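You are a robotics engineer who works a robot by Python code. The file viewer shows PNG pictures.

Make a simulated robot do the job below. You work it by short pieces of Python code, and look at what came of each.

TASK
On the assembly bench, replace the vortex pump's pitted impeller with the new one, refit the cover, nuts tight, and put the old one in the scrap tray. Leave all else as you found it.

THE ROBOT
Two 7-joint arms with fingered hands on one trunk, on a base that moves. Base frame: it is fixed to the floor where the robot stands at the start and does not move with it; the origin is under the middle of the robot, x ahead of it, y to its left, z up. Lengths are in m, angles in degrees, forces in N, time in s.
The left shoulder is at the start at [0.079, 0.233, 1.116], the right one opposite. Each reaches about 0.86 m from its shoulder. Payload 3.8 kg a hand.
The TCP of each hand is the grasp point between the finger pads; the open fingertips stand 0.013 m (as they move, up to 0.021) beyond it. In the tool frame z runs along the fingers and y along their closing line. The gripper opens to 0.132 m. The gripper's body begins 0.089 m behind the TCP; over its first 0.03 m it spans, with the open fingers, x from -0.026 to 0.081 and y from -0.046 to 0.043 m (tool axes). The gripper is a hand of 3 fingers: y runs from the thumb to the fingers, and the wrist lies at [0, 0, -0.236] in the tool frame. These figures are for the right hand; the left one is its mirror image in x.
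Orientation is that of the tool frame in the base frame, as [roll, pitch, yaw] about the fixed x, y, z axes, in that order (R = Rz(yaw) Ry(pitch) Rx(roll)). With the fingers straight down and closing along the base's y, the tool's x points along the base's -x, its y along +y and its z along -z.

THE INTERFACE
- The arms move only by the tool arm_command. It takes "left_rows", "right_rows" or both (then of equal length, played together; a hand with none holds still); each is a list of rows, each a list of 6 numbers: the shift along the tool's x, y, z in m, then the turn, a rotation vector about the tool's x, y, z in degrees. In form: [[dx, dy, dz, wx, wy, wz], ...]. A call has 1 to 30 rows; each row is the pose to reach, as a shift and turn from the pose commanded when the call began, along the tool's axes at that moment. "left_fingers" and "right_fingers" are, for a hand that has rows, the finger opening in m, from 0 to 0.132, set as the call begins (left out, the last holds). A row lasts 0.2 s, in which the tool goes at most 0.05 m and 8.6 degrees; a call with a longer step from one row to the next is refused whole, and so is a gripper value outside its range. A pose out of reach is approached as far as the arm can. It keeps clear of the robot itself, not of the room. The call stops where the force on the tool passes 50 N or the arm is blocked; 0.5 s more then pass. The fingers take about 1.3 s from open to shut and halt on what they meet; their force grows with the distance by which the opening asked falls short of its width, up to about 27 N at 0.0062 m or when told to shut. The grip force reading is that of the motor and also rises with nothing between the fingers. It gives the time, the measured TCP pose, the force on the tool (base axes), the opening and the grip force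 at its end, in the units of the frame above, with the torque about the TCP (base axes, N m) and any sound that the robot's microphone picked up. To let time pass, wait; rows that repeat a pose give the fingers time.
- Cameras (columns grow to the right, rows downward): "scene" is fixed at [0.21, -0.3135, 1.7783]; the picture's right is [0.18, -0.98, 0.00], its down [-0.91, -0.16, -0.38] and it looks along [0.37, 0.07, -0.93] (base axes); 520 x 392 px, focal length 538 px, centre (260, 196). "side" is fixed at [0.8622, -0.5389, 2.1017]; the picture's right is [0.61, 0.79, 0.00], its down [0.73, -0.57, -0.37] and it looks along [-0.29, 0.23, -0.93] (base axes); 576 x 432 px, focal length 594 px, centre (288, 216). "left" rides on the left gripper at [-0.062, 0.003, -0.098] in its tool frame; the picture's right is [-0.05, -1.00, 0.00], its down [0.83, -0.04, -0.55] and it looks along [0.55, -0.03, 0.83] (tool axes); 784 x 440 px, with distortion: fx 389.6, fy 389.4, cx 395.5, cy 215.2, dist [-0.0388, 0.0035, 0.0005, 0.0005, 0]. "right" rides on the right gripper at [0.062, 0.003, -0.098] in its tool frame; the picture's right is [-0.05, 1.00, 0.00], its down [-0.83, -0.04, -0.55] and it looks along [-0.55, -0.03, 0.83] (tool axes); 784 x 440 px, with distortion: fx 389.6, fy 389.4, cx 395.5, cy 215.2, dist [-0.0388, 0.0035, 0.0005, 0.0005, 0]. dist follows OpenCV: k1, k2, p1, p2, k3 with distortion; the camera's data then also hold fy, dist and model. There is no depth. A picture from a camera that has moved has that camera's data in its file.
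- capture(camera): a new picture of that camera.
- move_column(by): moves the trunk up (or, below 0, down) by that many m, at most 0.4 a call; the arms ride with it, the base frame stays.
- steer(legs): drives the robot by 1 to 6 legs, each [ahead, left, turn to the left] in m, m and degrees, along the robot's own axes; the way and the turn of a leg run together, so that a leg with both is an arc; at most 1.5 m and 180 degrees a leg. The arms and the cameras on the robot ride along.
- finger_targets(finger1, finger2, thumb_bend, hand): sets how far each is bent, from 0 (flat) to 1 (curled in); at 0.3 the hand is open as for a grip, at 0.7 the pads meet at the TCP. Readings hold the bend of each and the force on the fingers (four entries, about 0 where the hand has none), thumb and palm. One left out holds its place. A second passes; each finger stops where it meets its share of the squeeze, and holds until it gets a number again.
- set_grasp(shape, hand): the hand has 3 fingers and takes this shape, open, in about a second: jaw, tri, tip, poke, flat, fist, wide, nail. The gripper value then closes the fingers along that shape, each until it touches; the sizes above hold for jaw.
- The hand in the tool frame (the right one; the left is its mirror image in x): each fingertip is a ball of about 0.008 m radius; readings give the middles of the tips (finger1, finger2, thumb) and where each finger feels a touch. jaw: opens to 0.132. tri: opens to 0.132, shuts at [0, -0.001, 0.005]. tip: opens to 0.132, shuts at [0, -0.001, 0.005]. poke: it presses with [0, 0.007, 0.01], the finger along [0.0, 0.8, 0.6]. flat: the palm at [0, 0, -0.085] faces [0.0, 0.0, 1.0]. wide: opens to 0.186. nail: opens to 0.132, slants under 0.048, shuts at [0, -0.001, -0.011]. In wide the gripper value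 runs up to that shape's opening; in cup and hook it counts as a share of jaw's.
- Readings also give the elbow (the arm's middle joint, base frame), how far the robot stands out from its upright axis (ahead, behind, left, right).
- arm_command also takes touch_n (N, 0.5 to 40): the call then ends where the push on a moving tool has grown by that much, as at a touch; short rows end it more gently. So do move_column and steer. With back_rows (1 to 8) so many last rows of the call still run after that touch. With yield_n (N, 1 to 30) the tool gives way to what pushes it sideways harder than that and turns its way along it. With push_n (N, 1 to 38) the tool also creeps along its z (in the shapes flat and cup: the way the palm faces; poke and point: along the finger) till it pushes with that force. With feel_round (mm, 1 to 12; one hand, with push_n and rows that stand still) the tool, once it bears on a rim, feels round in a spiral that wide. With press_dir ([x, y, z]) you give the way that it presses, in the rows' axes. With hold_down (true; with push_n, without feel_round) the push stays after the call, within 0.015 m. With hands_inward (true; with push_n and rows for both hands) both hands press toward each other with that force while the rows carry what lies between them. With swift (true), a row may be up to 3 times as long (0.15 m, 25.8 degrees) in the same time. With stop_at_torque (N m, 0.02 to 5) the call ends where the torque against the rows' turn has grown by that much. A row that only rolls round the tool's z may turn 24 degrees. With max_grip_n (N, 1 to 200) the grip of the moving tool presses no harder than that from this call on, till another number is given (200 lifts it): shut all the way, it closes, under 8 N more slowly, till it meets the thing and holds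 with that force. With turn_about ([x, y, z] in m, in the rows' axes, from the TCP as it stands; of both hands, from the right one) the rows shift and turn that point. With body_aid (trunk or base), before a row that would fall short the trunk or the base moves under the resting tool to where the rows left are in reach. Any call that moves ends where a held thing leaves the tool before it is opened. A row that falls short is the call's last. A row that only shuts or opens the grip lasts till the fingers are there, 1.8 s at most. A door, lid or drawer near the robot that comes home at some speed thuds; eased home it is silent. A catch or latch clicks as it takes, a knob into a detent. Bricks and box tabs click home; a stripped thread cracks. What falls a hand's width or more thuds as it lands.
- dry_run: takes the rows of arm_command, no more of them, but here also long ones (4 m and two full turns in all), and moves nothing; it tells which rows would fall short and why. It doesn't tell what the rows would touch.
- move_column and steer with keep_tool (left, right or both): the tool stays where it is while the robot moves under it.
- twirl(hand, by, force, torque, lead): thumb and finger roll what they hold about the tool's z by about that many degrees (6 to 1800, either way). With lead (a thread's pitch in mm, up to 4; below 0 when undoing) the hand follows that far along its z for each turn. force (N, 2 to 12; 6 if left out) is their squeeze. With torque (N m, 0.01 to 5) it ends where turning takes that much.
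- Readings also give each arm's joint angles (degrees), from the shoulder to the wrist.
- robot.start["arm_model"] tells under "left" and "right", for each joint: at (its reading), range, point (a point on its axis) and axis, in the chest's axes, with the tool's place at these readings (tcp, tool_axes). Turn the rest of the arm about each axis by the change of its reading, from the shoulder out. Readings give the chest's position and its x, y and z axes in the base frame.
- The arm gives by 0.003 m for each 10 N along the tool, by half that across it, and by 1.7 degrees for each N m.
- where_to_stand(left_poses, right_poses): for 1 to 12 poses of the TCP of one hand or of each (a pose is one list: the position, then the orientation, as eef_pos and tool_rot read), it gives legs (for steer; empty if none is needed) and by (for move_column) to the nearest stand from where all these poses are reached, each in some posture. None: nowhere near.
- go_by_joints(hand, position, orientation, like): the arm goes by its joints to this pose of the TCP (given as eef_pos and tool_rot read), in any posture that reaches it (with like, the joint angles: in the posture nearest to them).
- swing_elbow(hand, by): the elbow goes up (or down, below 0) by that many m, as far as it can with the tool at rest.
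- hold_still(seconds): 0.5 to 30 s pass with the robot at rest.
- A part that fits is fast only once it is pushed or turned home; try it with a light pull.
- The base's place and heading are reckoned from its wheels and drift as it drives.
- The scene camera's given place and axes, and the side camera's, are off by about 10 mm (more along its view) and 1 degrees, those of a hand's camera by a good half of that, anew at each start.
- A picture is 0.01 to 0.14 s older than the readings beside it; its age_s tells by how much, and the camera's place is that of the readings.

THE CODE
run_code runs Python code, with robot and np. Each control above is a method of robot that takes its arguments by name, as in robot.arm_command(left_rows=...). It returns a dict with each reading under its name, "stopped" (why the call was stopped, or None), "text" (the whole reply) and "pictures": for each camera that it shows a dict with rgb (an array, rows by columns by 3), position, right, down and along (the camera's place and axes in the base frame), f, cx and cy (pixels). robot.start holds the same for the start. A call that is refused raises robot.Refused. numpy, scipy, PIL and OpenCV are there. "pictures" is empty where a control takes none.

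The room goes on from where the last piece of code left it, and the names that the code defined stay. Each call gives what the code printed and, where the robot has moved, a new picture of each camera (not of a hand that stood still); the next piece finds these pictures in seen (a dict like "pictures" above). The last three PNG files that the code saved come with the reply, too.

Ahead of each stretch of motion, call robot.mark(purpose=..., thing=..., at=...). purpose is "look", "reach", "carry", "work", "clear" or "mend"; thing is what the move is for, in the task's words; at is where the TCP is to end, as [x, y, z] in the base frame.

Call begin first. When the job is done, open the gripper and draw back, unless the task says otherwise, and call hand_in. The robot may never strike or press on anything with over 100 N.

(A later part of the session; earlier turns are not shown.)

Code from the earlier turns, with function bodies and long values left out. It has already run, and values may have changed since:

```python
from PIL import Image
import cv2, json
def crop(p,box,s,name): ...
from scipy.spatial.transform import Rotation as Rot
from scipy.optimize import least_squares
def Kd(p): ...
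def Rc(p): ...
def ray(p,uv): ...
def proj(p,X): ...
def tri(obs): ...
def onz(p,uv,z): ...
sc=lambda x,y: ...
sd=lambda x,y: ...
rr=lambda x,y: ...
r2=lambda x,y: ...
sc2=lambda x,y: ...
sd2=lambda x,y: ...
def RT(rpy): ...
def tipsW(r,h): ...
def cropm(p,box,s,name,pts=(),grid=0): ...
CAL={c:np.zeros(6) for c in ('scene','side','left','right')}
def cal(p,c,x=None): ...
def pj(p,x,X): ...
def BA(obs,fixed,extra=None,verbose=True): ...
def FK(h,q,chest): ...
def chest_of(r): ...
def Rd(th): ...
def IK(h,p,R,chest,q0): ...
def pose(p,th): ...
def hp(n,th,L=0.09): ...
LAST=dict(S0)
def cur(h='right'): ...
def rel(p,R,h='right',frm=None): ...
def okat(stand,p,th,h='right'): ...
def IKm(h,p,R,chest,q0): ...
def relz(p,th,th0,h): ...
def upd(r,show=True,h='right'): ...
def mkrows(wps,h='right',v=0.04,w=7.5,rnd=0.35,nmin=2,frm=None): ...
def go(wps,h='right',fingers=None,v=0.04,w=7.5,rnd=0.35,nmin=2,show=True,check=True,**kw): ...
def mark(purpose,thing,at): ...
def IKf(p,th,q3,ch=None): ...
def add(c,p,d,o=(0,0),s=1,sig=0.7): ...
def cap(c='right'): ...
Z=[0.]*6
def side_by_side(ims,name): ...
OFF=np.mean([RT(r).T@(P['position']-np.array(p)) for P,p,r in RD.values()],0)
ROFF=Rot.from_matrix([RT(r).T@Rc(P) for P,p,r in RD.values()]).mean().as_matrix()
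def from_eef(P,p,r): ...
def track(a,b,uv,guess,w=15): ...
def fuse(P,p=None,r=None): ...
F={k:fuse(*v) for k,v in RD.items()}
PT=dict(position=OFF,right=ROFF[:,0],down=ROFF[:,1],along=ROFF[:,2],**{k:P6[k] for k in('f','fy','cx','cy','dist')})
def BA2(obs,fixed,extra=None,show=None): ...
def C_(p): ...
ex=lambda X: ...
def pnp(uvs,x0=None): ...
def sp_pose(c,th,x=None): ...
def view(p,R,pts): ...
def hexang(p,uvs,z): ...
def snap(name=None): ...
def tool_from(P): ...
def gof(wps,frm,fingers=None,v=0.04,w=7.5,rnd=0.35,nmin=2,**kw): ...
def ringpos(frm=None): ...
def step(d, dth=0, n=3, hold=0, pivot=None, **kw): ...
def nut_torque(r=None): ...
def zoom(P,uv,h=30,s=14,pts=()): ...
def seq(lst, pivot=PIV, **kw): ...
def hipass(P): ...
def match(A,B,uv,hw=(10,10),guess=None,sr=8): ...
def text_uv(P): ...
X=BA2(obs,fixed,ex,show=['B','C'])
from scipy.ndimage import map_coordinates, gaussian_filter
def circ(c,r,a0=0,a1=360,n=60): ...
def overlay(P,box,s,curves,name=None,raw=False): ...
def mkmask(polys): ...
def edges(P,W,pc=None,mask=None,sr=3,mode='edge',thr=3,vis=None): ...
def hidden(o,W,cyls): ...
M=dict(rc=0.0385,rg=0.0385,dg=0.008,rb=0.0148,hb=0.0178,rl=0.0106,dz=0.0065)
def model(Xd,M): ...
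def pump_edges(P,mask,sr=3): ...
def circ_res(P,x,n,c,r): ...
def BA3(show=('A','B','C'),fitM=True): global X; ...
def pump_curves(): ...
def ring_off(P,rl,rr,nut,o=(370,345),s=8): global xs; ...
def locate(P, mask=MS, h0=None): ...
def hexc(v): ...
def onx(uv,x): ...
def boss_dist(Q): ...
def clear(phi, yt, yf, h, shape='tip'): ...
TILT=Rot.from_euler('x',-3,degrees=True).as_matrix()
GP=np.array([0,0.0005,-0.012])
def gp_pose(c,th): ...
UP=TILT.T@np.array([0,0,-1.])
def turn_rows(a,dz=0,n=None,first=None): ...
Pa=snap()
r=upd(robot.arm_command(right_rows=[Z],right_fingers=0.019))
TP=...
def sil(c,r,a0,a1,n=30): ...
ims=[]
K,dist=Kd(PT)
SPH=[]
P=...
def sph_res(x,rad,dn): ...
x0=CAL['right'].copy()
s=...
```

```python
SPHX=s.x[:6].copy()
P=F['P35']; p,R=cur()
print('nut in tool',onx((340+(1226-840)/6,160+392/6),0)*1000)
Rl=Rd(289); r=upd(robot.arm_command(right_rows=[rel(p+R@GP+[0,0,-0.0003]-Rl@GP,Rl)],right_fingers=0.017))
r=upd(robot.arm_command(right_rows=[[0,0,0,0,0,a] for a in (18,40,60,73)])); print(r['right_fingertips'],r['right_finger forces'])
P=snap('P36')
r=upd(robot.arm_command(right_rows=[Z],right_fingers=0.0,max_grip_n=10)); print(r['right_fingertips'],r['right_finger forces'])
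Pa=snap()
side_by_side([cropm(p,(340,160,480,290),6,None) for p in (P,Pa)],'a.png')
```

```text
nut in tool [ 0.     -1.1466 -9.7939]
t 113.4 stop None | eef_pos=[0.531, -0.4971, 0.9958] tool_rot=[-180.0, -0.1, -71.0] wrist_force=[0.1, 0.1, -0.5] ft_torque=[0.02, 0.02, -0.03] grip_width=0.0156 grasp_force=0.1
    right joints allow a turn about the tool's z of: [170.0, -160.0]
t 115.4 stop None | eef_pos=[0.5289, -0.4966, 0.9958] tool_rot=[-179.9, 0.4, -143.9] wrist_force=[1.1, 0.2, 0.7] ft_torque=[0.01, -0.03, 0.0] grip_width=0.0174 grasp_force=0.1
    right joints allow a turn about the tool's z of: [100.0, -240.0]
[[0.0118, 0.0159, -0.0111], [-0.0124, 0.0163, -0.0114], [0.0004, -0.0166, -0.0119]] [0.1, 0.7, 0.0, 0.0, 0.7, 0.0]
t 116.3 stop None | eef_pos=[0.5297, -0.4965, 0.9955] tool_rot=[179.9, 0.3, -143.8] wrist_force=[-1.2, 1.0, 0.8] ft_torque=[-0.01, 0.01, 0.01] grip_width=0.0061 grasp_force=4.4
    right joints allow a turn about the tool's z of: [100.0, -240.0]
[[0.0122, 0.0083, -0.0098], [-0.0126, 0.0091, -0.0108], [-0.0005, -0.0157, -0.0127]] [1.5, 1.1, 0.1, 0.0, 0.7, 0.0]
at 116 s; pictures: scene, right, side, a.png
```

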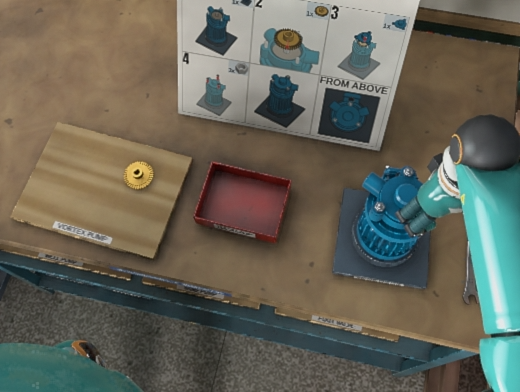

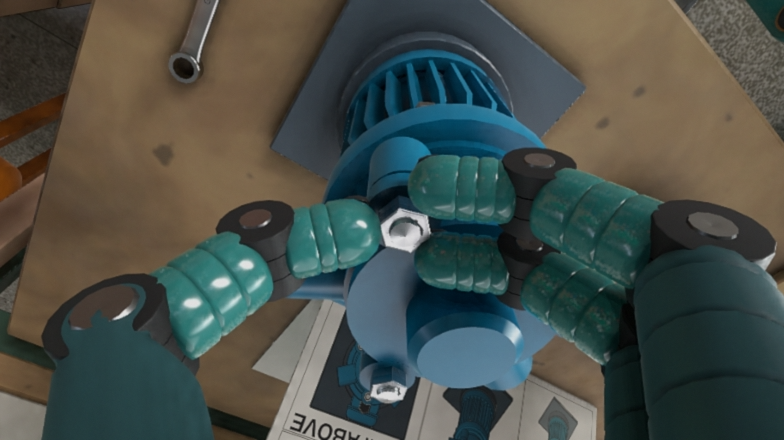

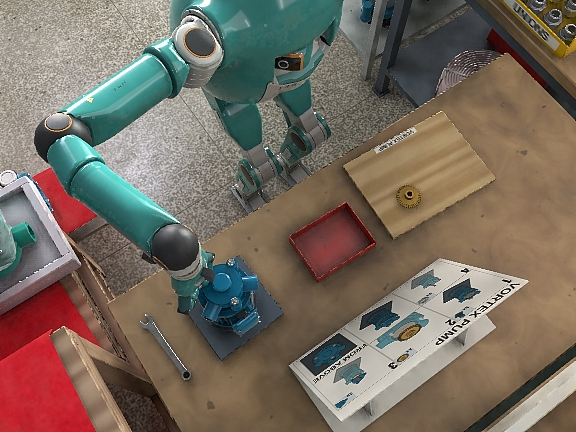

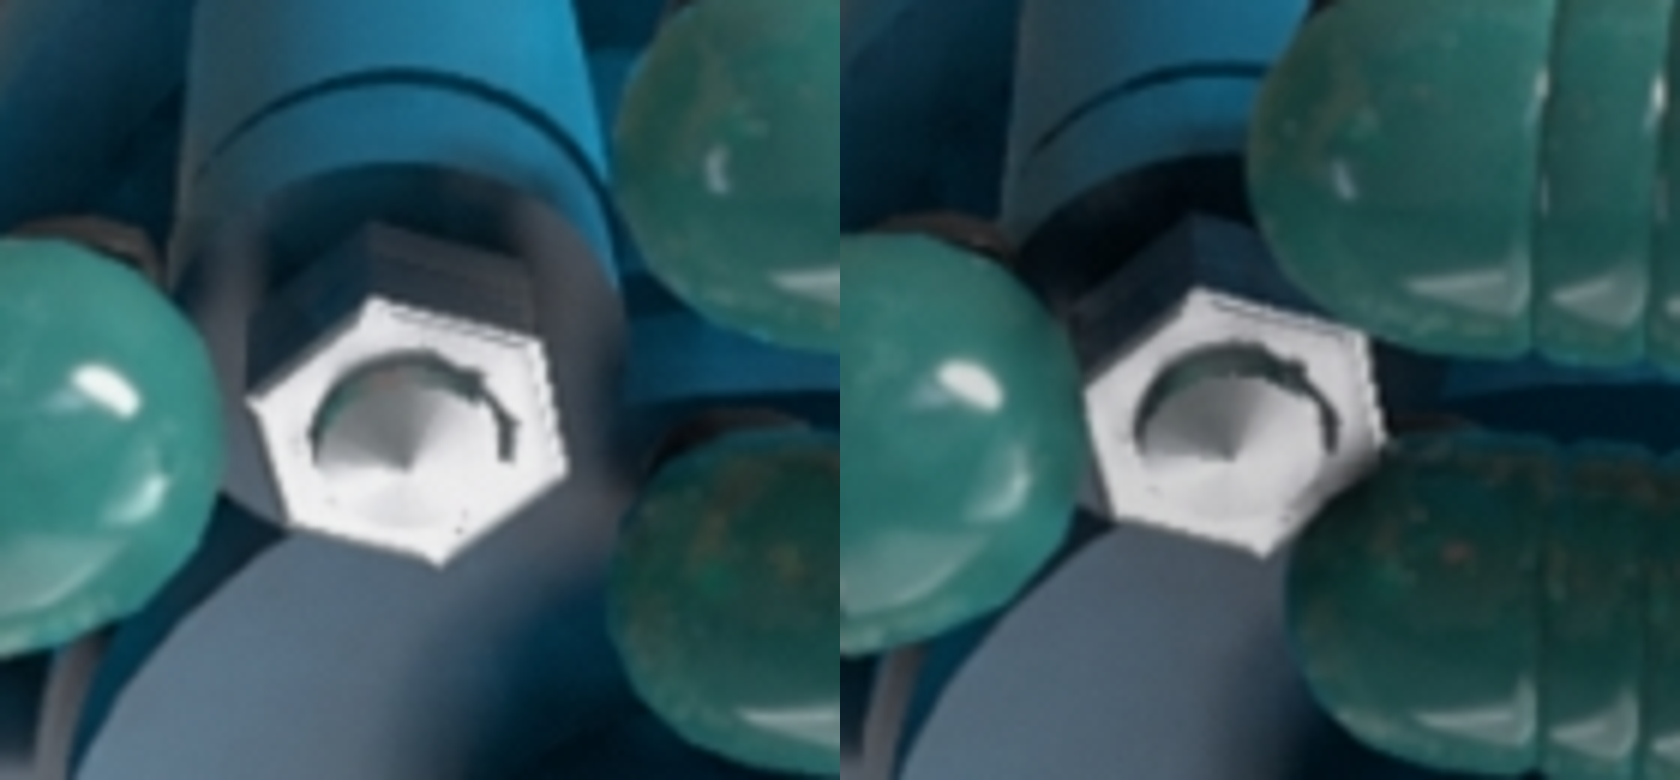

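```python
def brief(r): print(r['time'],r['stopped'],r['right_eef_pos'],r['right_tool_rot'][2],'F',r['right_wrist_force'],'Tz',r['right_ft_torque'][2],'w',r['right_grip_width'],r['right_grasp_force'],[[round(t[1]*1000,1),round(t[2]*1000,1)] for t in r['right_fingertips']],[r['right_finger forces'][i] for i in(0,1,4)])
def cmd(rows,**kw):
    r=upd(robot.arm_command(right_rows=rows,**kw),False); brief(r); return r
r=cmd([[0,0,-0.0004,0,0,0]]+[[0,0,-0.0004,0,0,-a] for a in (16,38,60,73)],swift=True)
Pa=snap()
r=cmd([Z],right_fingers=0.017)
r=cmd([[0,0,0,0,0,a] for a in (16,38,60,73)],swift=True)
P=snap('P37')
side_by_side([cropm(p,(340,160,480,290),6,None) for p in (Pa,P)],'a.png')
```

```text
117.9 None [0.531, -0.4975, 0.9967] -70.5 F [2.9, 0.8, 2.9] Tz -0.01 w 0.0016 9.7 [[3.7, -12.7], [7.0, -11.6], [-13.9, -12.0]] [2.2, 5.2, 8.7]
120.0 None [0.5319, -0.4964, 0.9967] -71.0 F [-0.4, 0.2, -0.2] Tz 0.0 w 0.0164 0.0 [[15.6, -11.2], [16.5, -11.3], [-18.0, -13.3]] [0.0, 0.0, 0.0]
121.2 None [0.5303, -0.4966, 0.9954] -144.0 F [-0.1, -0.1, 0.2] Tz 0.01 w 0.0166 0.0 [[15.6, -11.2], [16.5, -11.3], [-18.0, -13.3]] [0.1, 0.5, 0.0]
at 121 s; pictures: scene, right, side, a.png
```

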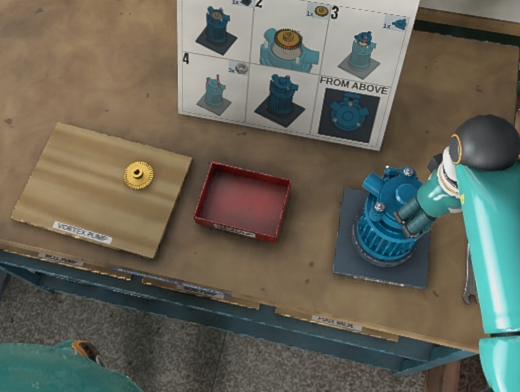

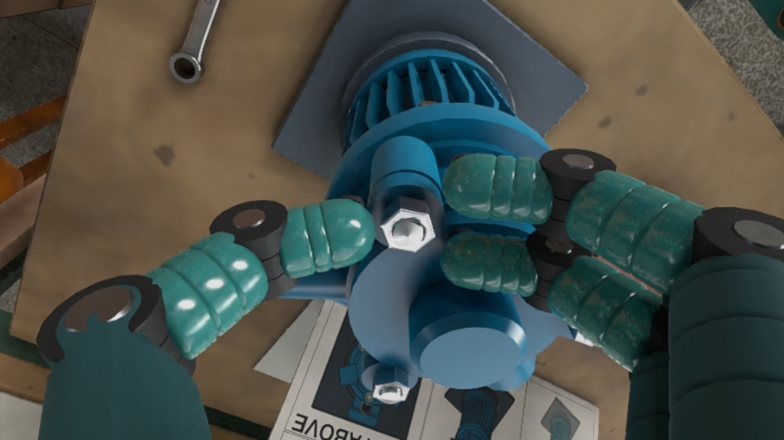

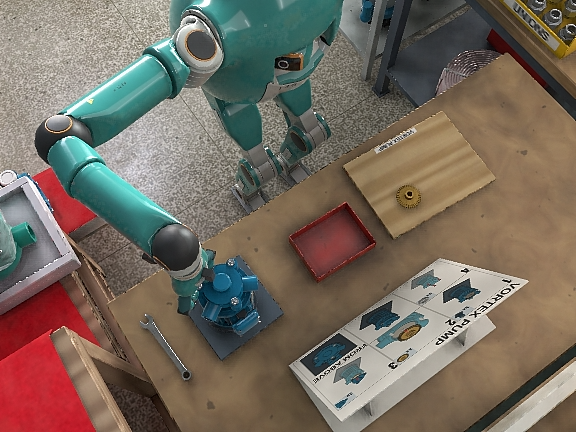

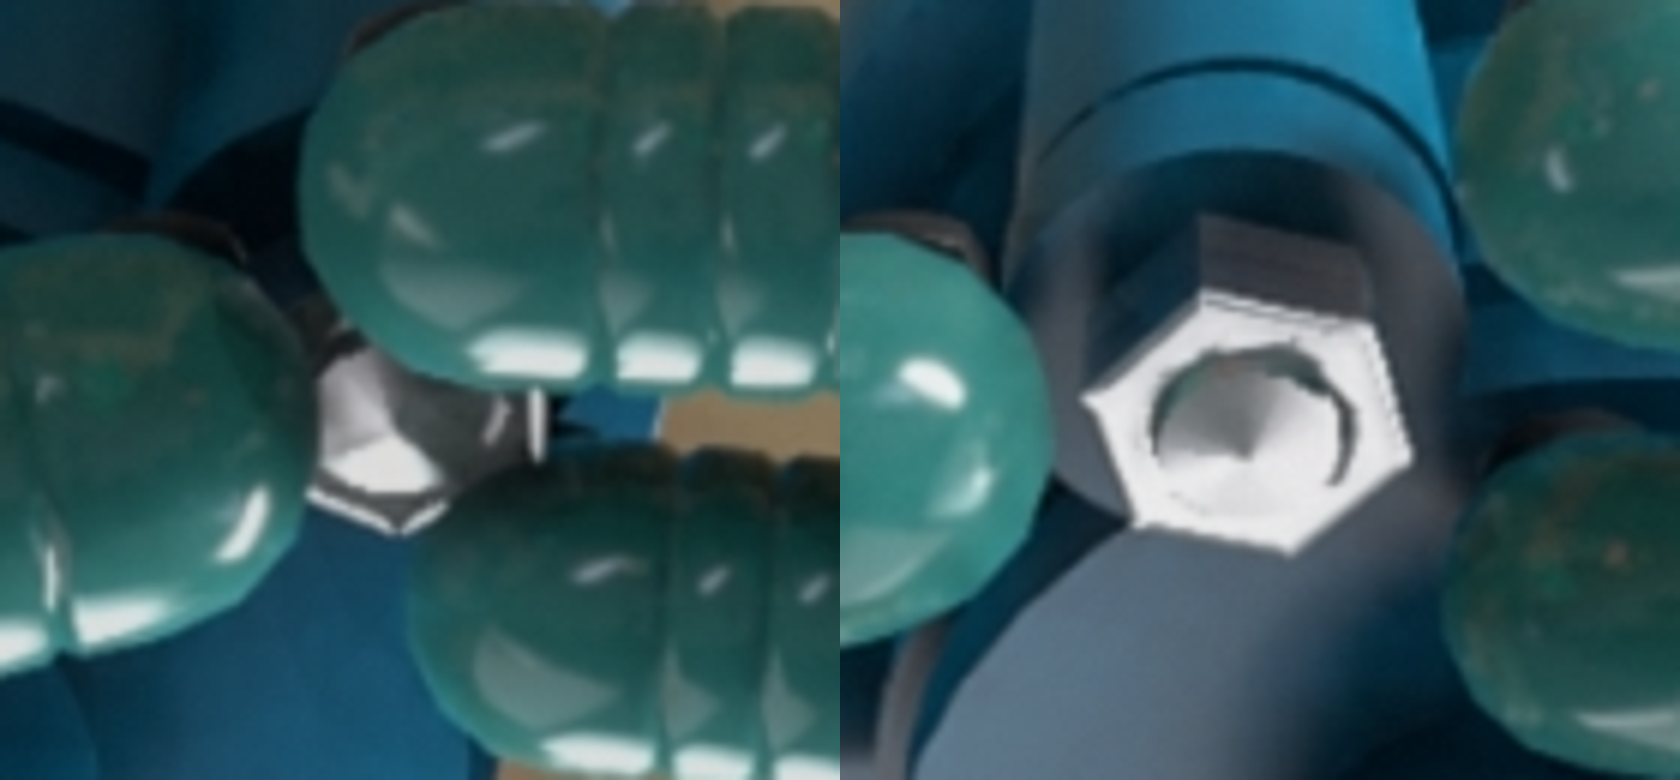

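```python
CAL['right'][:3]=0.5*(CAL['right'][:3]+SPHX[:3])
def hexpts(c,ang,R=0.0075,n=7):
    a=np.radians(ang+60*np.arange(7)); V=np.c_[c[0]+R*np.cos(a),c[1]+R*np.sin(a),np.full(7,c[2])]
    t=np.linspace(0.15,0.85,n)[:,None]; return np.concatenate([V[i]*(1-t)+V[i+1]*t for i in range(6)])
def hexfit(P,c0,pc=None,span=0.002,R=0.0075,mask=None):
    # top face of a nut: centre on the plane z=c0[2], and corner angle
    pc=pc or C_(P); rgb=P['rgb'].astype(float); g=gaussian_filter(rgb[...,0],0.6)   # red: steel against blue paint
    def score(x):
        c=np.r_[x[:2],c0[2]]; a=pj(pc,np.zeros(6),hexpts(c,x[2],R-0.00045)); b=pj(pc,np.zeros(6),hexpts(c,x[2],R+0.00055))
        f=lambda q:map_coordinates(g,[q[:,1]-.5,q[:,0]-.5],order=1,mode='nearest'); d=np.log(f(a)+15)-np.log(f(b)+15)
        return -np.mean(np.clip(d,-0.3,1.2))
    gr=np.arange(-span,span+1e-9,0.0005)
    best=min(((score((c0[0]+a,c0[1]+b,t)),a,b,t) for a in gr for b in gr for t in range(0,60,6)))
    from scipy.optimize import minimize
    s=minimize(lambda y:score((c0[0]+y[0]*1e-3,c0[1]+y[1]*1e-3,y[2]*8)),[best[1]*1e3,best[2]*1e3,best[3]/8],method='Nelder-Mead',options=dict(initial_simplex=np.array([best[1]*1e3,best[2]*1e3,best[3]/8])+np.vstack([np.zeros(3),np.eye(3)*0.3]),xatol=0.01))
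    return np.array([c0[0]+s.x[0]*1e-3,c0[1]+s.x[1]*1e-3,c0[2]]),(s.x[2]*8)%60,-s.fun
def track_nut(P,ref,c0):
    c,a,q=hexfit(P,c0,span=0.003); uv=proj(C_(P),c)[0]; m,v=match(ref,P,(406,172),(22,8),sr=6)
    print('   nut angle %.0f q %.2f uv'%(a,q),np.round(uv,1),'lug shift',np.round(m-(406,172),1),v,'-> rel',np.round(uv-(m-(406,172)),1)); return c,a
for k in ('P36','P37'): track_nut(F[k],F['P37'],X['C'])
def stroke(a,rise=0.0,grip=10,op=0.017,press=0.0006,wait=3,show=True):
    n=int(np.ceil(abs(a)/21.5))+0; f=np.interp(np.arange(1,n+1),[0,n],[0,1]); f=f-0.06*np.sin(2*np.pi*f)
    rows=[[0,0,press*(i+1)/wait,0,0,0] for i in range(wait)]+[[0,0,float(press-rise*t),0,0,float(-a*t)] for t in f]
    r1=upd(robot.arm_command(right_rows=rows,right_fingers=0.0,max_grip_n=grip,swift=True),False)
    if show: brief(r1)
    if r1['stopped']: return r1,None
    rows=[[0,0,-press/2,0,0,0],[0,0,-press,0,0,0]]+[[0,0,-press,0,0,float(a*t)] for t in f]
    r2=upd(robot.arm_command(right_rows=rows,right_fingers=op,swift=True),False)
    if show: brief(r2)
    return r1,r2
ims=[]
for i in range(4):
    r1,r2=stroke(74,0.0001)
    P=snap(); track_nut(P,F['P37'],X['C']); ims.append(cropm(P,(360,160,455,270),4.5,None))
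    if r1['stopped'] or r2['stopped']: break
side_by_side(ims,'a.png')
```

```text
nut angle 46 q 0.90 uv [408.8 232.4] lug shift [0. 2.] 0.99 -> rel [408.8 230.4]
   nut angle 50 q 0.89 uv [408.7 231. ] lug shift [0. 0.] 1.0 -> rel [408.7 231. ]
123.3 None [0.533, -0.4975, 0.9959] -70.0 F [5.1, -3.1, 1.8] Tz -0.01 w 0.0001 10.1 [[2.8, -13.0], [3.4, -11.4], [-11.6, -12.8]] [3.3, 2.5, 8.0]
126.0 None [0.5307, -0.4971, 0.9972] -144.2 F [0.0, 0.6, 0.6] Tz -0.01 w 0.0172 0.0 [[17.3, -10.4], [16.1, -10.9], [-18.3, -11.2]] [0.0, 0.0, 0.1]
   nut angle 48 q 0.90 uv [407.5 228.7] lug shift [ 0.5 -2.8] 0.59 -> rel [407.  231.4]
128.6 None [0.5323, -0.4963, 0.9966] -69.7 F [4.0, -2.8, 1.6] Tz -0.03 w 0.0013 10.0 [[4.2, -12.4], [6.3, -10.9], [-13.0, -12.8]] [6.5, 5.2, 8.7]
131.3 None [0.532, -0.496, 0.9966] -144.3 F [-0.6, 0.0, 0.5] Tz 0.01 w 0.018 0.1 [[17.3, -11.3], [17.0, -11.4], [-18.6, -10.7]] [0.1, 0.0, 0.0]
   nut angle 49 q 0.92 uv [410.4 226.3] lug shift [ 3. -6.] 0.6 -> rel [407.4 232.3]
134.1 None [0.5324, -0.4963, 0.9966] -69.6 F [4.5, -0.7, 2.7] Tz -0.01 w 0.001 10.1 [[4.4, -12.4], [6.6, -10.9], [-12.9, -12.2]] [5.0, 5.5, 9.8]
136.7 None [0.5313, -0.4963, 0.9964] -143.9 F [-0.8, 0.0, 1.3] Tz -0.04 w 0.0178 0.1 [[16.1, -11.0], [17.7, -11.2], [-17.3, -12.0]] [0.0, 0.8, 0.0]
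   nut angle 51 q 0.89 uv [409.  228.8] lug shift [ 1.9 -3.9] 0.62 -> rel [407.1 232.6]
139.4 None [0.532, -0.4967, 0.9969] -69.4 F [3.6, -0.2, -0.1] Tz 0.02 w 0.0008 9.9 [[3.2, -12.0], [6.9, -11.2], [-11.8, -13.0]] [5.9, 5.9, 8.9]
141.6 None [0.5307, -0.4969, 0.9964] -143.8 F [-0.8, 0.2, 0.2] Tz -0.04 w 0.0178 0.1 [[17.0, -10.7], [16.9, -11.0], [-17.9, -12.0]] [0.0, 0.1, 0.0]
   nut angle 50 q 0.89 uv [408.5 229.6] lug shift [ 1.4 -3.1] 0.56 -> rel [407.1 232.7]
at 142 s; pictures: scene, side, a.png
```

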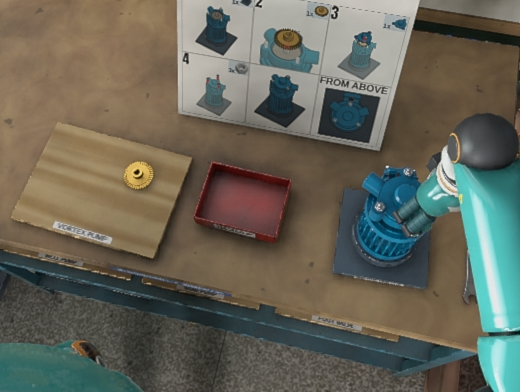

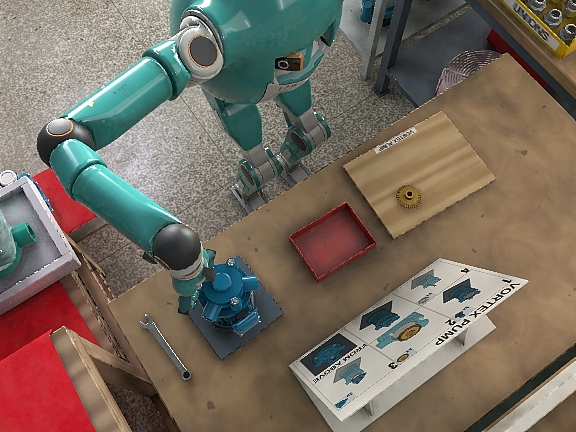

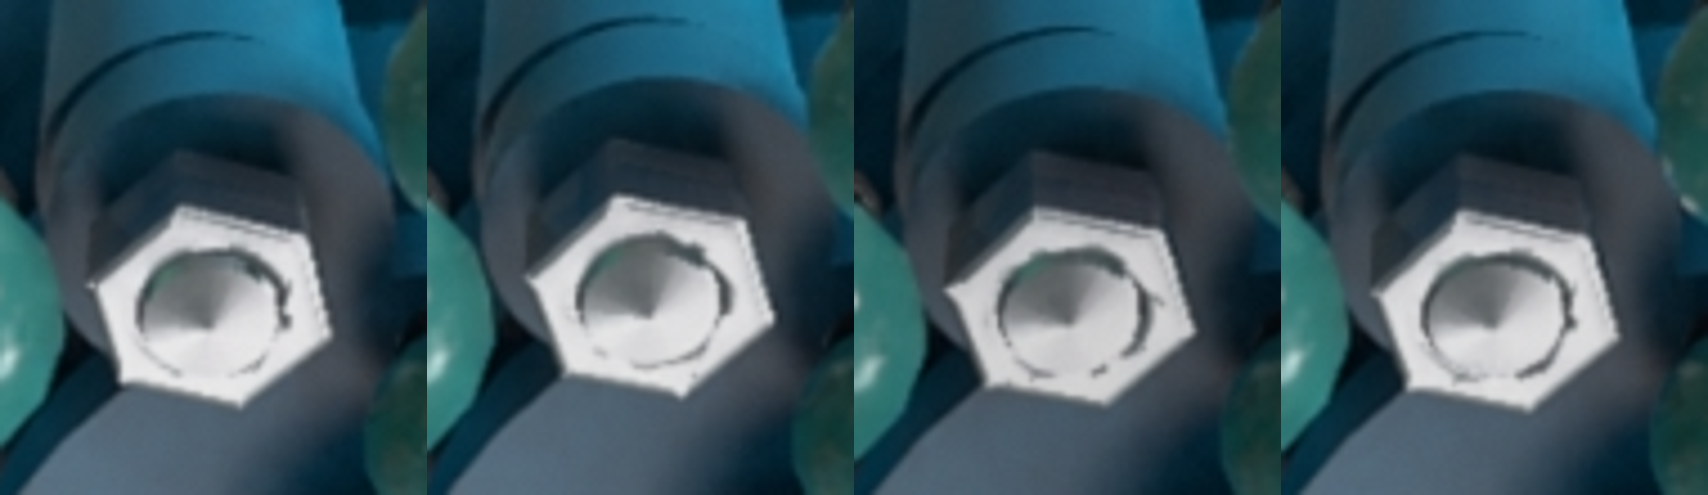

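```python
BA3(); ZC=np.mean([X[k][2] for k in 'ABC'])-M['dz']; print(ZC)
THB=np.array([0,-0.075,0.004])    # thumb tip of the open hand, tool frame
def th_pose(c,th): R=Rd(th); return np.array(c)-R@THB,R
def around(k,ang,rad,z): return np.array([X[k][0]+rad*np.cos(np.radians(ang)),X[k][1]+rad*np.sin(np.radians(ang)),z])
ZT=1.0095
mark('reach','near-right nut, with the thumb',th_pose(around('C',306,0.019,ZT),216)[0])
p,R=cur()
r=go([(p+[0,0,0.045],R)],v=0.012,fingers=0.03)
r=go([th_pose(around('C',306,0.02,ZT+0.03),216),th_pose(around('C',306,0.0195,ZT+0.002),216)],fingers=0.132,v=0.012,max_grip_n=200)
print(r['right_fingertips'],tipsW(LAST,'right')[2])
MW=mkmask([[(15,440),(15,320),(65,285),(72,225),(125,175),(180,172),(198,205),(190,290),(215,440)],[(610,110),(784,110),(784,440),(635,440),(610,260)]])
P=snap('P38'); locate(P,MW); overlay(P,(100,100,420,400),4,pump_curves(),'a.png')
```

```text
right [-4.8247  0.1072  1.53  ] [-0.0974  0.4782  0.0977] {'rc': 38.26, 'rg': 39.51, 'dg': 6.82, 'rb': 15.16, 'hb': 18.12, 'rl': 11.04, 'dz': 6.38}
{'A': array([ 0.5979, -0.4597,  1.0068]), 'B': array([ 0.5321, -0.4207,  1.0066]), 'C': array([ 0.5312, -0.4973,  1.0066])}
1.00027489293066
t 143.3 stop None | eef_pos=[0.53, -0.4962, 1.0423] tool_rot=[-179.7, -0.1, -143.7] wrist_force=[-0.8, 0.5, -0.7] ft_torque=[0.01, 0.02, 0.02] grip_width=0.0279 grasp_force=0.1
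    right joints allow a turn about the tool's z of: [100.0, -240.0]
t 145.3 stop None | eef_pos=[0.4995, -0.4534, 1.0152] tool_rot=[179.8, 0.1, -144.2] wrist_force=[0.5, -0.7, 0.6] ft_torque=[0.03, 0.01, -0.01] grip_width=0.1319 grasp_force=0.1
    right joints allow a turn about the tool's z of: [90.0, -240.0]
[[0.0127, 0.0745, 0.0054], [-0.0116, 0.0732, 0.0046], [0.0001, -0.0753, 0.0038]] [ 0.5435 -0.5145  1.0111]
h [-0.7  0.1 -0.1] {'rim': (76, 0.17), 'groove': (28, 1.11), 'boss': (46, 0.24), 'lugA': (14, 0.23), 'lugB': (15, 0.13), 'lugC': (23, 0.09)}
at 145 s; pictures: scene, right, side, a.png
```

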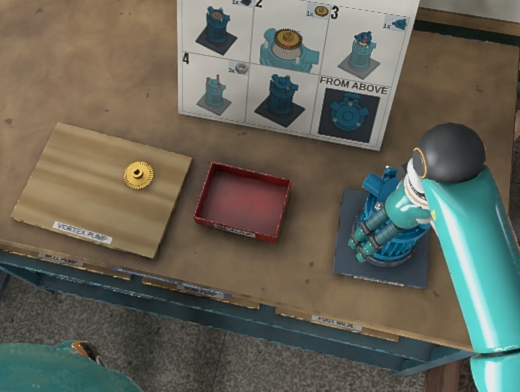

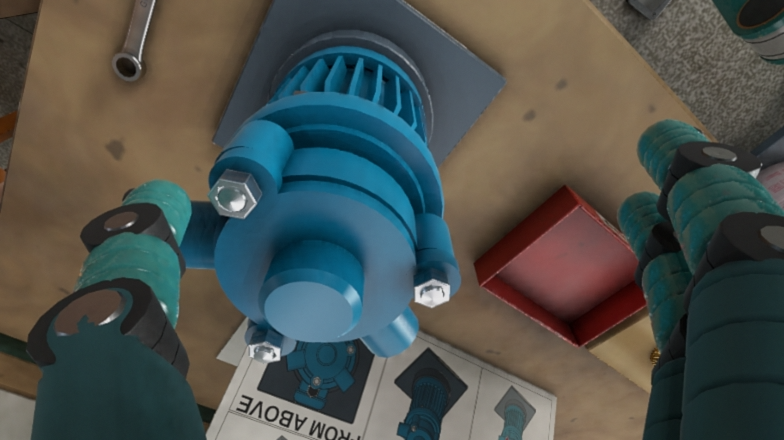

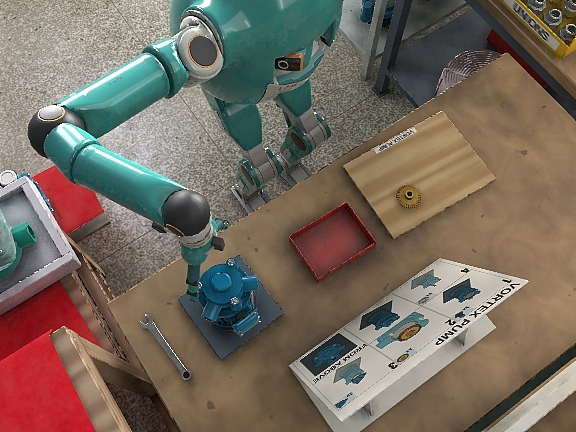

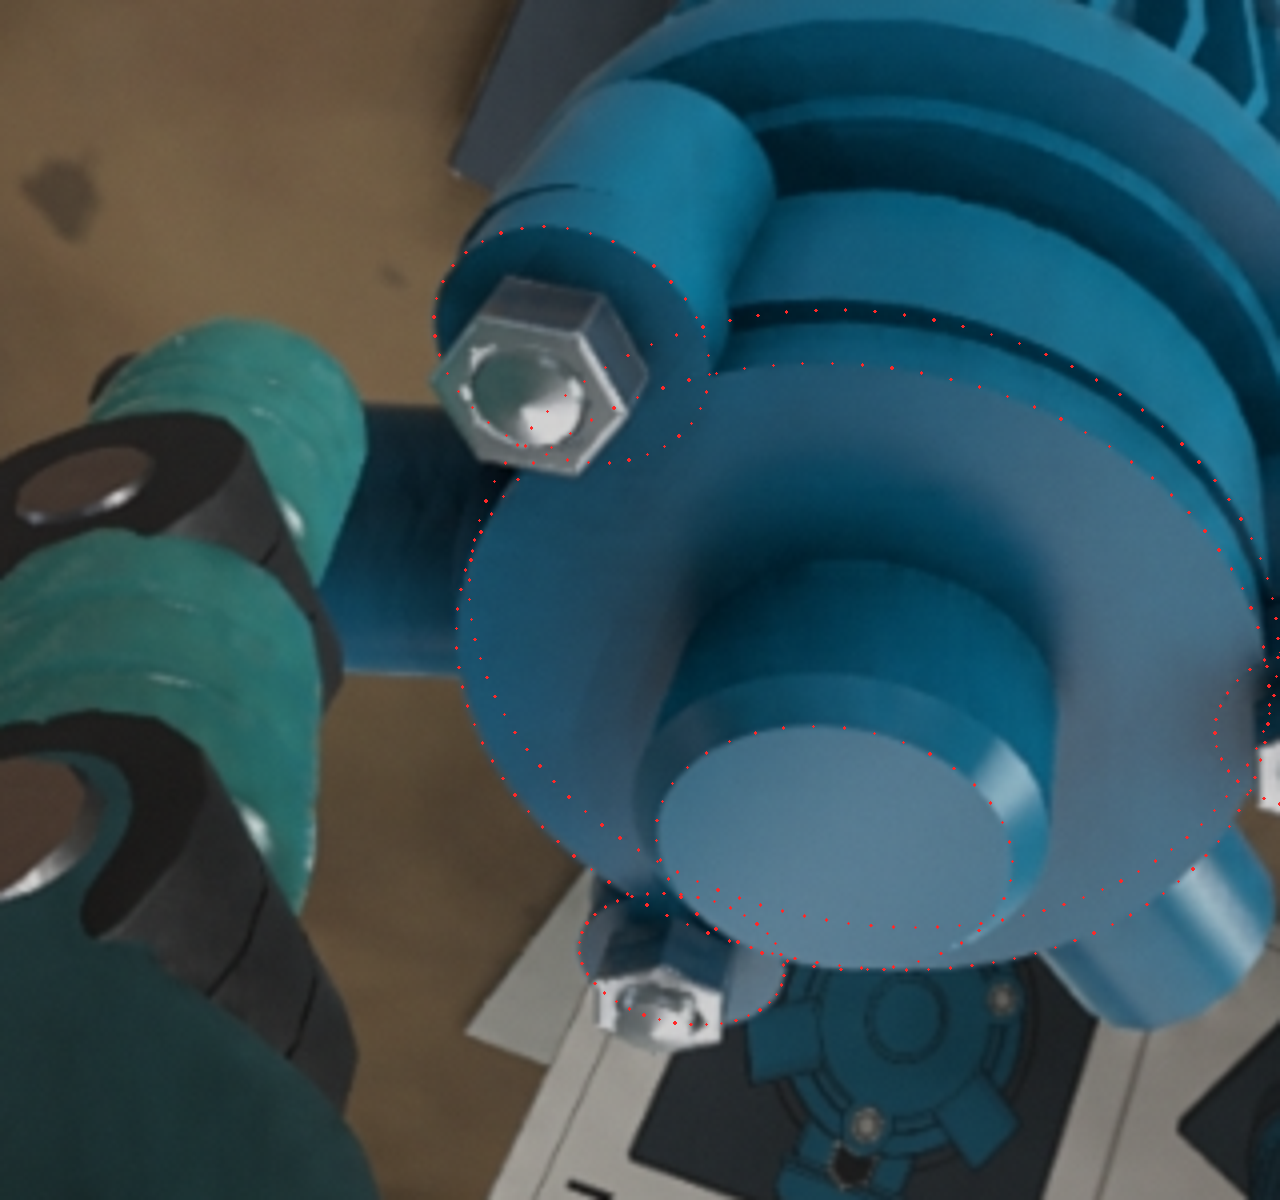

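```python
def nut_z(P,k,z0):
    best=None
    for z in (z0,z0+0.002):
        c,a,q=hexfit(P,np.r_[X[k][:2],z],span=0.0015)
        if best is None or q>best[2]: best=(c,a,q)
    c,a,q=best; o=C_(P)['position']; v=c-o; t=((X[k]-o)[:2]@v[:2])/(v[:2]@v[:2]); W=o+t*v
    print('   nut',k,'raised by %.2f mm, miss %.2f mm, angle %.0f, q %.2f'%((W[2]-X[k][2])*1000,np.linalg.norm((W-X[k])[:2])*1000,a,q)); return W[2],a
zc,_=nut_z(F['P38'],'C',1.008)
def orbit(k,a0,turns,frm,rad=0.0153,r0=0.019,z0=ZT,z1=None,per=18,**kw):
    p,R=frm; z1=z0 if z1 is None else z1; n=int(round(abs(turns)*per)); sg=np.sign(turns); rows=[]
    for i in range(1,n+1):
        rr=rad if 2<=i<=n-2 else (r0 if i==n else (rad+r0)/2)
        c=around(k,a0+sg*360*i/per,rr,z0+(z1-z0)*i/n); rows.append([*map(float,R.T@(c-R@THB-p)),0,0,0])
    out=None
    while rows:
        part,rows=rows[:30],rows[30:]; out=upd(robot.arm_command(right_rows=part,**kw)); 
        if out['stopped']: break
        rows=[[a-b for a,b in zip(q,part[-1])] for q in rows]
    return out
mark('work','near-right nut, spin up with the thumb',th_pose(around('C',306,0.019,ZT),216)[0])
r=orbit('C',306,1,tool_from(F['P38']),z0=1.0102,z1=1.0105)
P=snap('P39'); locate(P,MW); zc,_=nut_z(P,'C',zc)
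side_by_side([cropm(p,(170,120,310,250),6,None) for p in (F['P38'],P)],'a.png')
```

```text
nut C raised by 3.03 mm, miss 1.62 mm, angle 50, q 0.68
t 149.2 stop None | eef_pos=[0.4973, -0.448, 1.014] tool_rot=[179.7, 0.1, -144.2] wrist_force=[0.2, -0.3, 0.0] ft_torque=[0.0, -0.02, 0.01] grip_width=0.1319 grasp_force=0.0
    right joints allow a turn about the tool's z of: [90.0, -250.0]
h [-0.8 -0.4 -0.6] {'rim': (74, 0.1), 'groove': (29, 1.07), 'boss': (45, 0.22), 'lugA': (15, 0.13), 'lugB': (14, 0.28), 'lugC': (21, 0.15)}
   nut C raised by 2.92 mm, miss 1.60 mm, angle 49, q 0.71
at 149 s; pictures: scene, right, side, a.png
```

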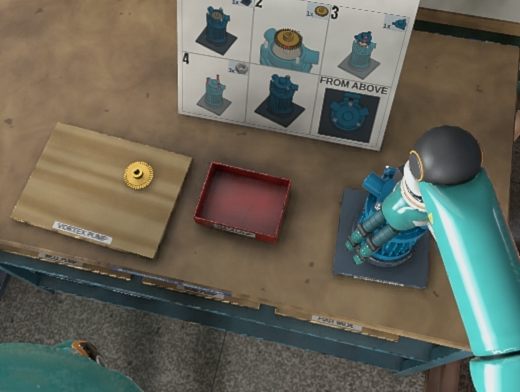

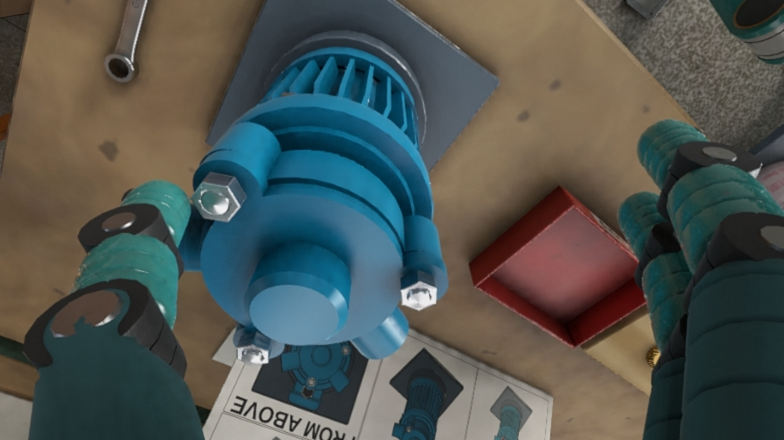

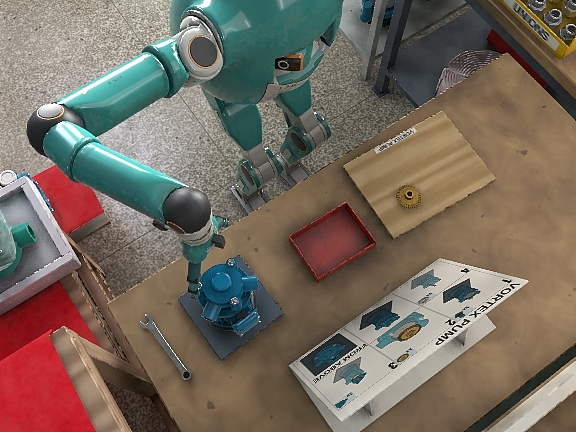

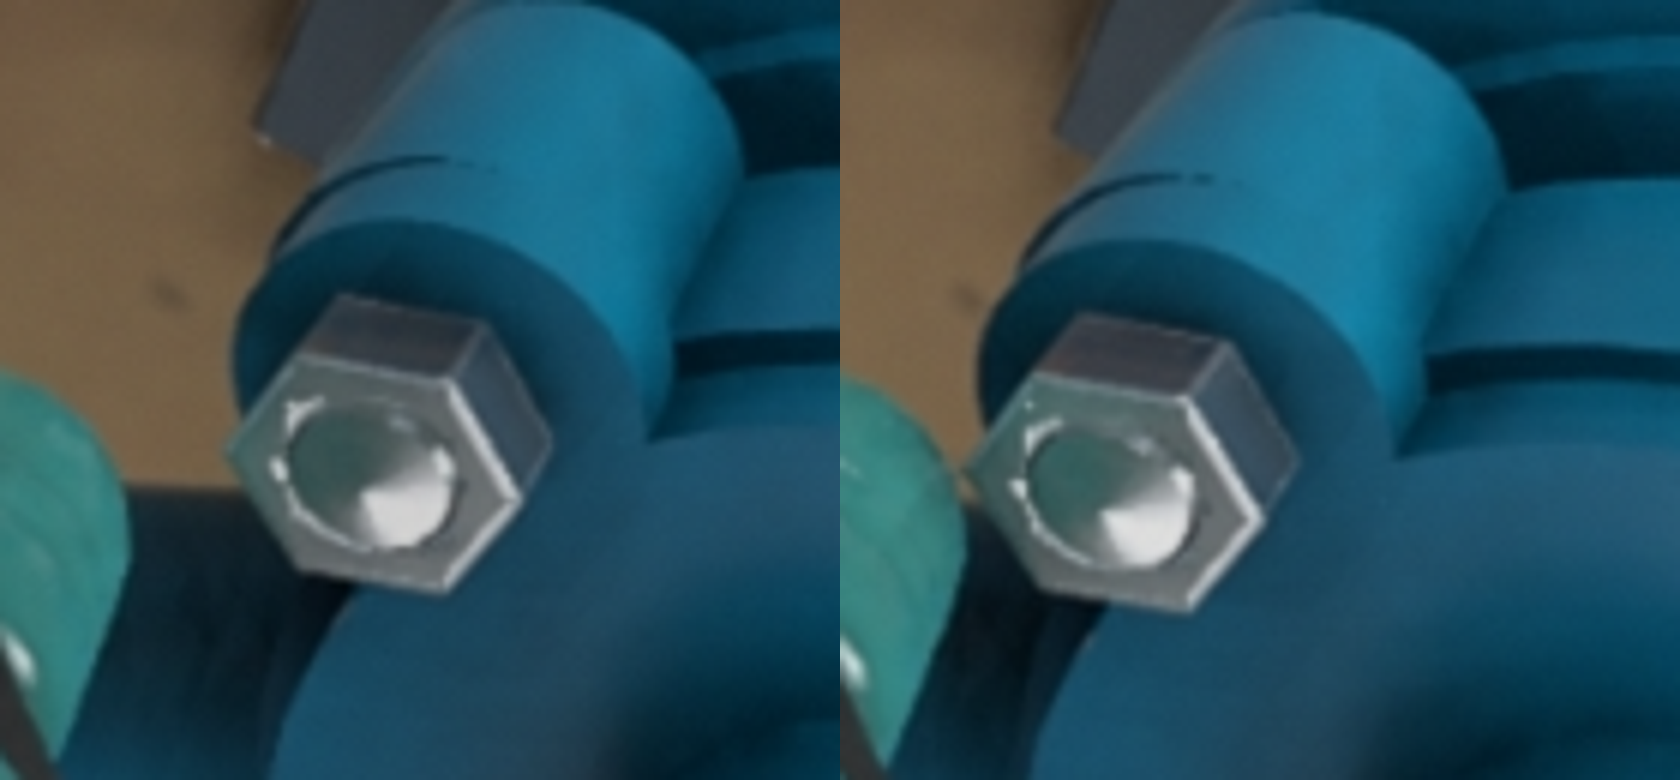

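```python
P=F['P39']; frm=tool_from(P); tb=frm[0]+frm[1]@THB; print('thumb',tb,tb-X['C'],np.linalg.norm((tb-X['C'])[:2]),'by reading',tipsW(LAST,'right')[2]-X['C'])
V=np.array([(1030,372),(1190,398),(1260,520),(1190,612),(1040,590),(965,478)],float)-[840,0]; uv=np.array([170,120])+hexc(V)/6
def axis_z(P,uv,k):
    o,v=ray(C_(P),uv); t=((X[k]-o)[:2]@v[:2])/(v[:2]@v[:2]); W=o+t*v; return (W-X[k])*1000
print('hexagon',axis_z(P,uv,'C'),'stud apex',axis_z(P,(170+(1102-840)/6,120+512/6),'C'))
cv_=[hexpts(np.r_[X['C'][:2],X['C'][2]+0.0017],49),frm[0]+sil(THB,0.009,0,360,60)@frm[1].T]+pump_curves()
overlay(P,(130,150,290,260),9,cv_,'a.png')
```

```text
thumb [ 0.5411 -0.5112  1.0103] [ 0.0099 -0.014   0.0037] 0.017127383472751796 by reading [ 0.0101 -0.0118  0.0032]
hexagon [-0.112  -0.8316  2.1176] stud apex [-0.1186 -0.8764  3.4941]
at 149 s; pictures: a.png
```

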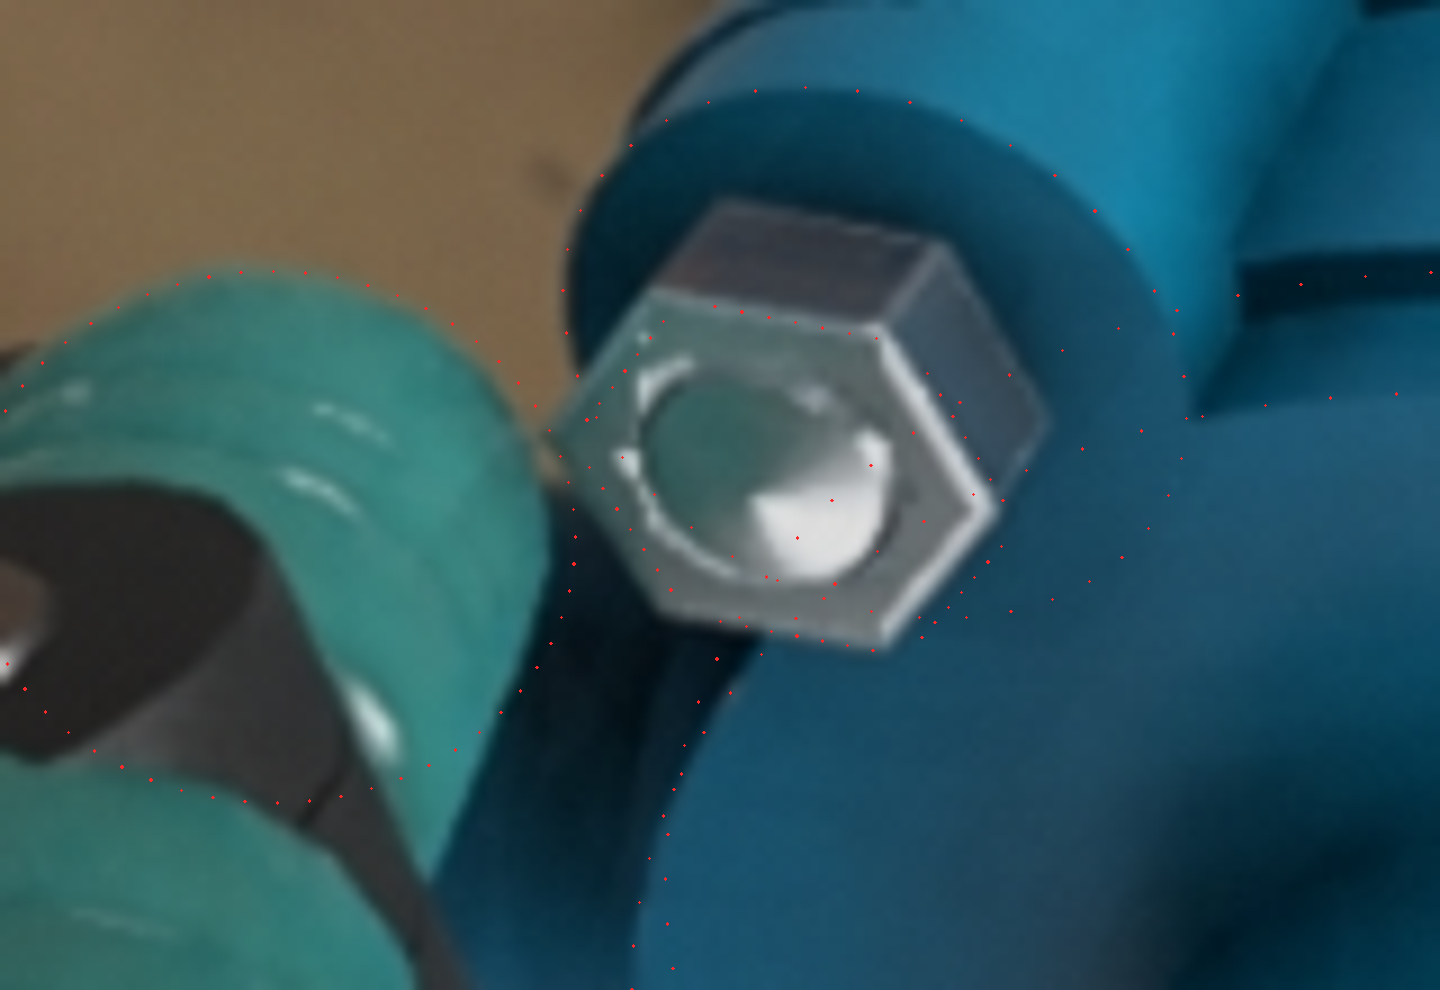

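```python
def arc(k,pts,frm,**kw):
    p,R=frm; rows=[[*map(float,R.T@(around(k,a,rr,z)-R@THB-p)),0,0,0] for a,rr,z in pts]
    r=upd(robot.arm_command(right_rows=rows,**kw),False); tb=tipsW(r,'right')[2]-X[k]
    print(r['time'],r['stopped'],'thumb r %.1f ang %.0f z %.1f'%(np.linalg.norm(tb[:2])*1000,np.degrees(np.arctan2(tb[1],tb[0]))%360,tb[2]*1000),'F',r['right_wrist_force'],r['right_finger forces'][4],r['right_fingertips'][2])
    return (around(k,*pts[-1])-R@THB,R)
cf=(around('C',306,0.0185,1.0104)-frm[1]@THB,frm[1])
cf=arc('C',[(306+20*i,0.0133 if i>1 else 0.015,1.0098) for i in range(1,10)],cf)
cf=arc('C',[(306+20*i,0.0133 if i<17 else (0.016,0.02)[i-17],1.0098) for i in range(10,19)],cf)
P=snap('P40'); locate(P,MW); zc,_=nut_z(P,'C',zc)
side_by_side([cropm(p,(170,120,310,250),6,None) for p in (F['P39'],P)],'a.png')
```

```text
151.5 None thumb r 14.9 ang 131 z 1.8 F [-0.4, 0.0, -0.1] 0.7 [0.0001, -0.0735, 0.0042]
153.7 None thumb r 19.2 ang 303 z 2.6 F [0.7, -0.7, 0.7] 0.0 [0.0002, -0.0754, 0.0044]
h [-1.3  0.3 -0. ] {'rim': (74, 0.18), 'groove': (28, 1.13), 'boss': (45, 0.19), 'lugA': (14, 0.26), 'lugB': (11, 0.11), 'lugC': (22, 0.07)}
   nut C raised by 3.18 mm, miss 1.73 mm, angle 34, q 0.65
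at 154 s; pictures: scene, right, side, a.png
```

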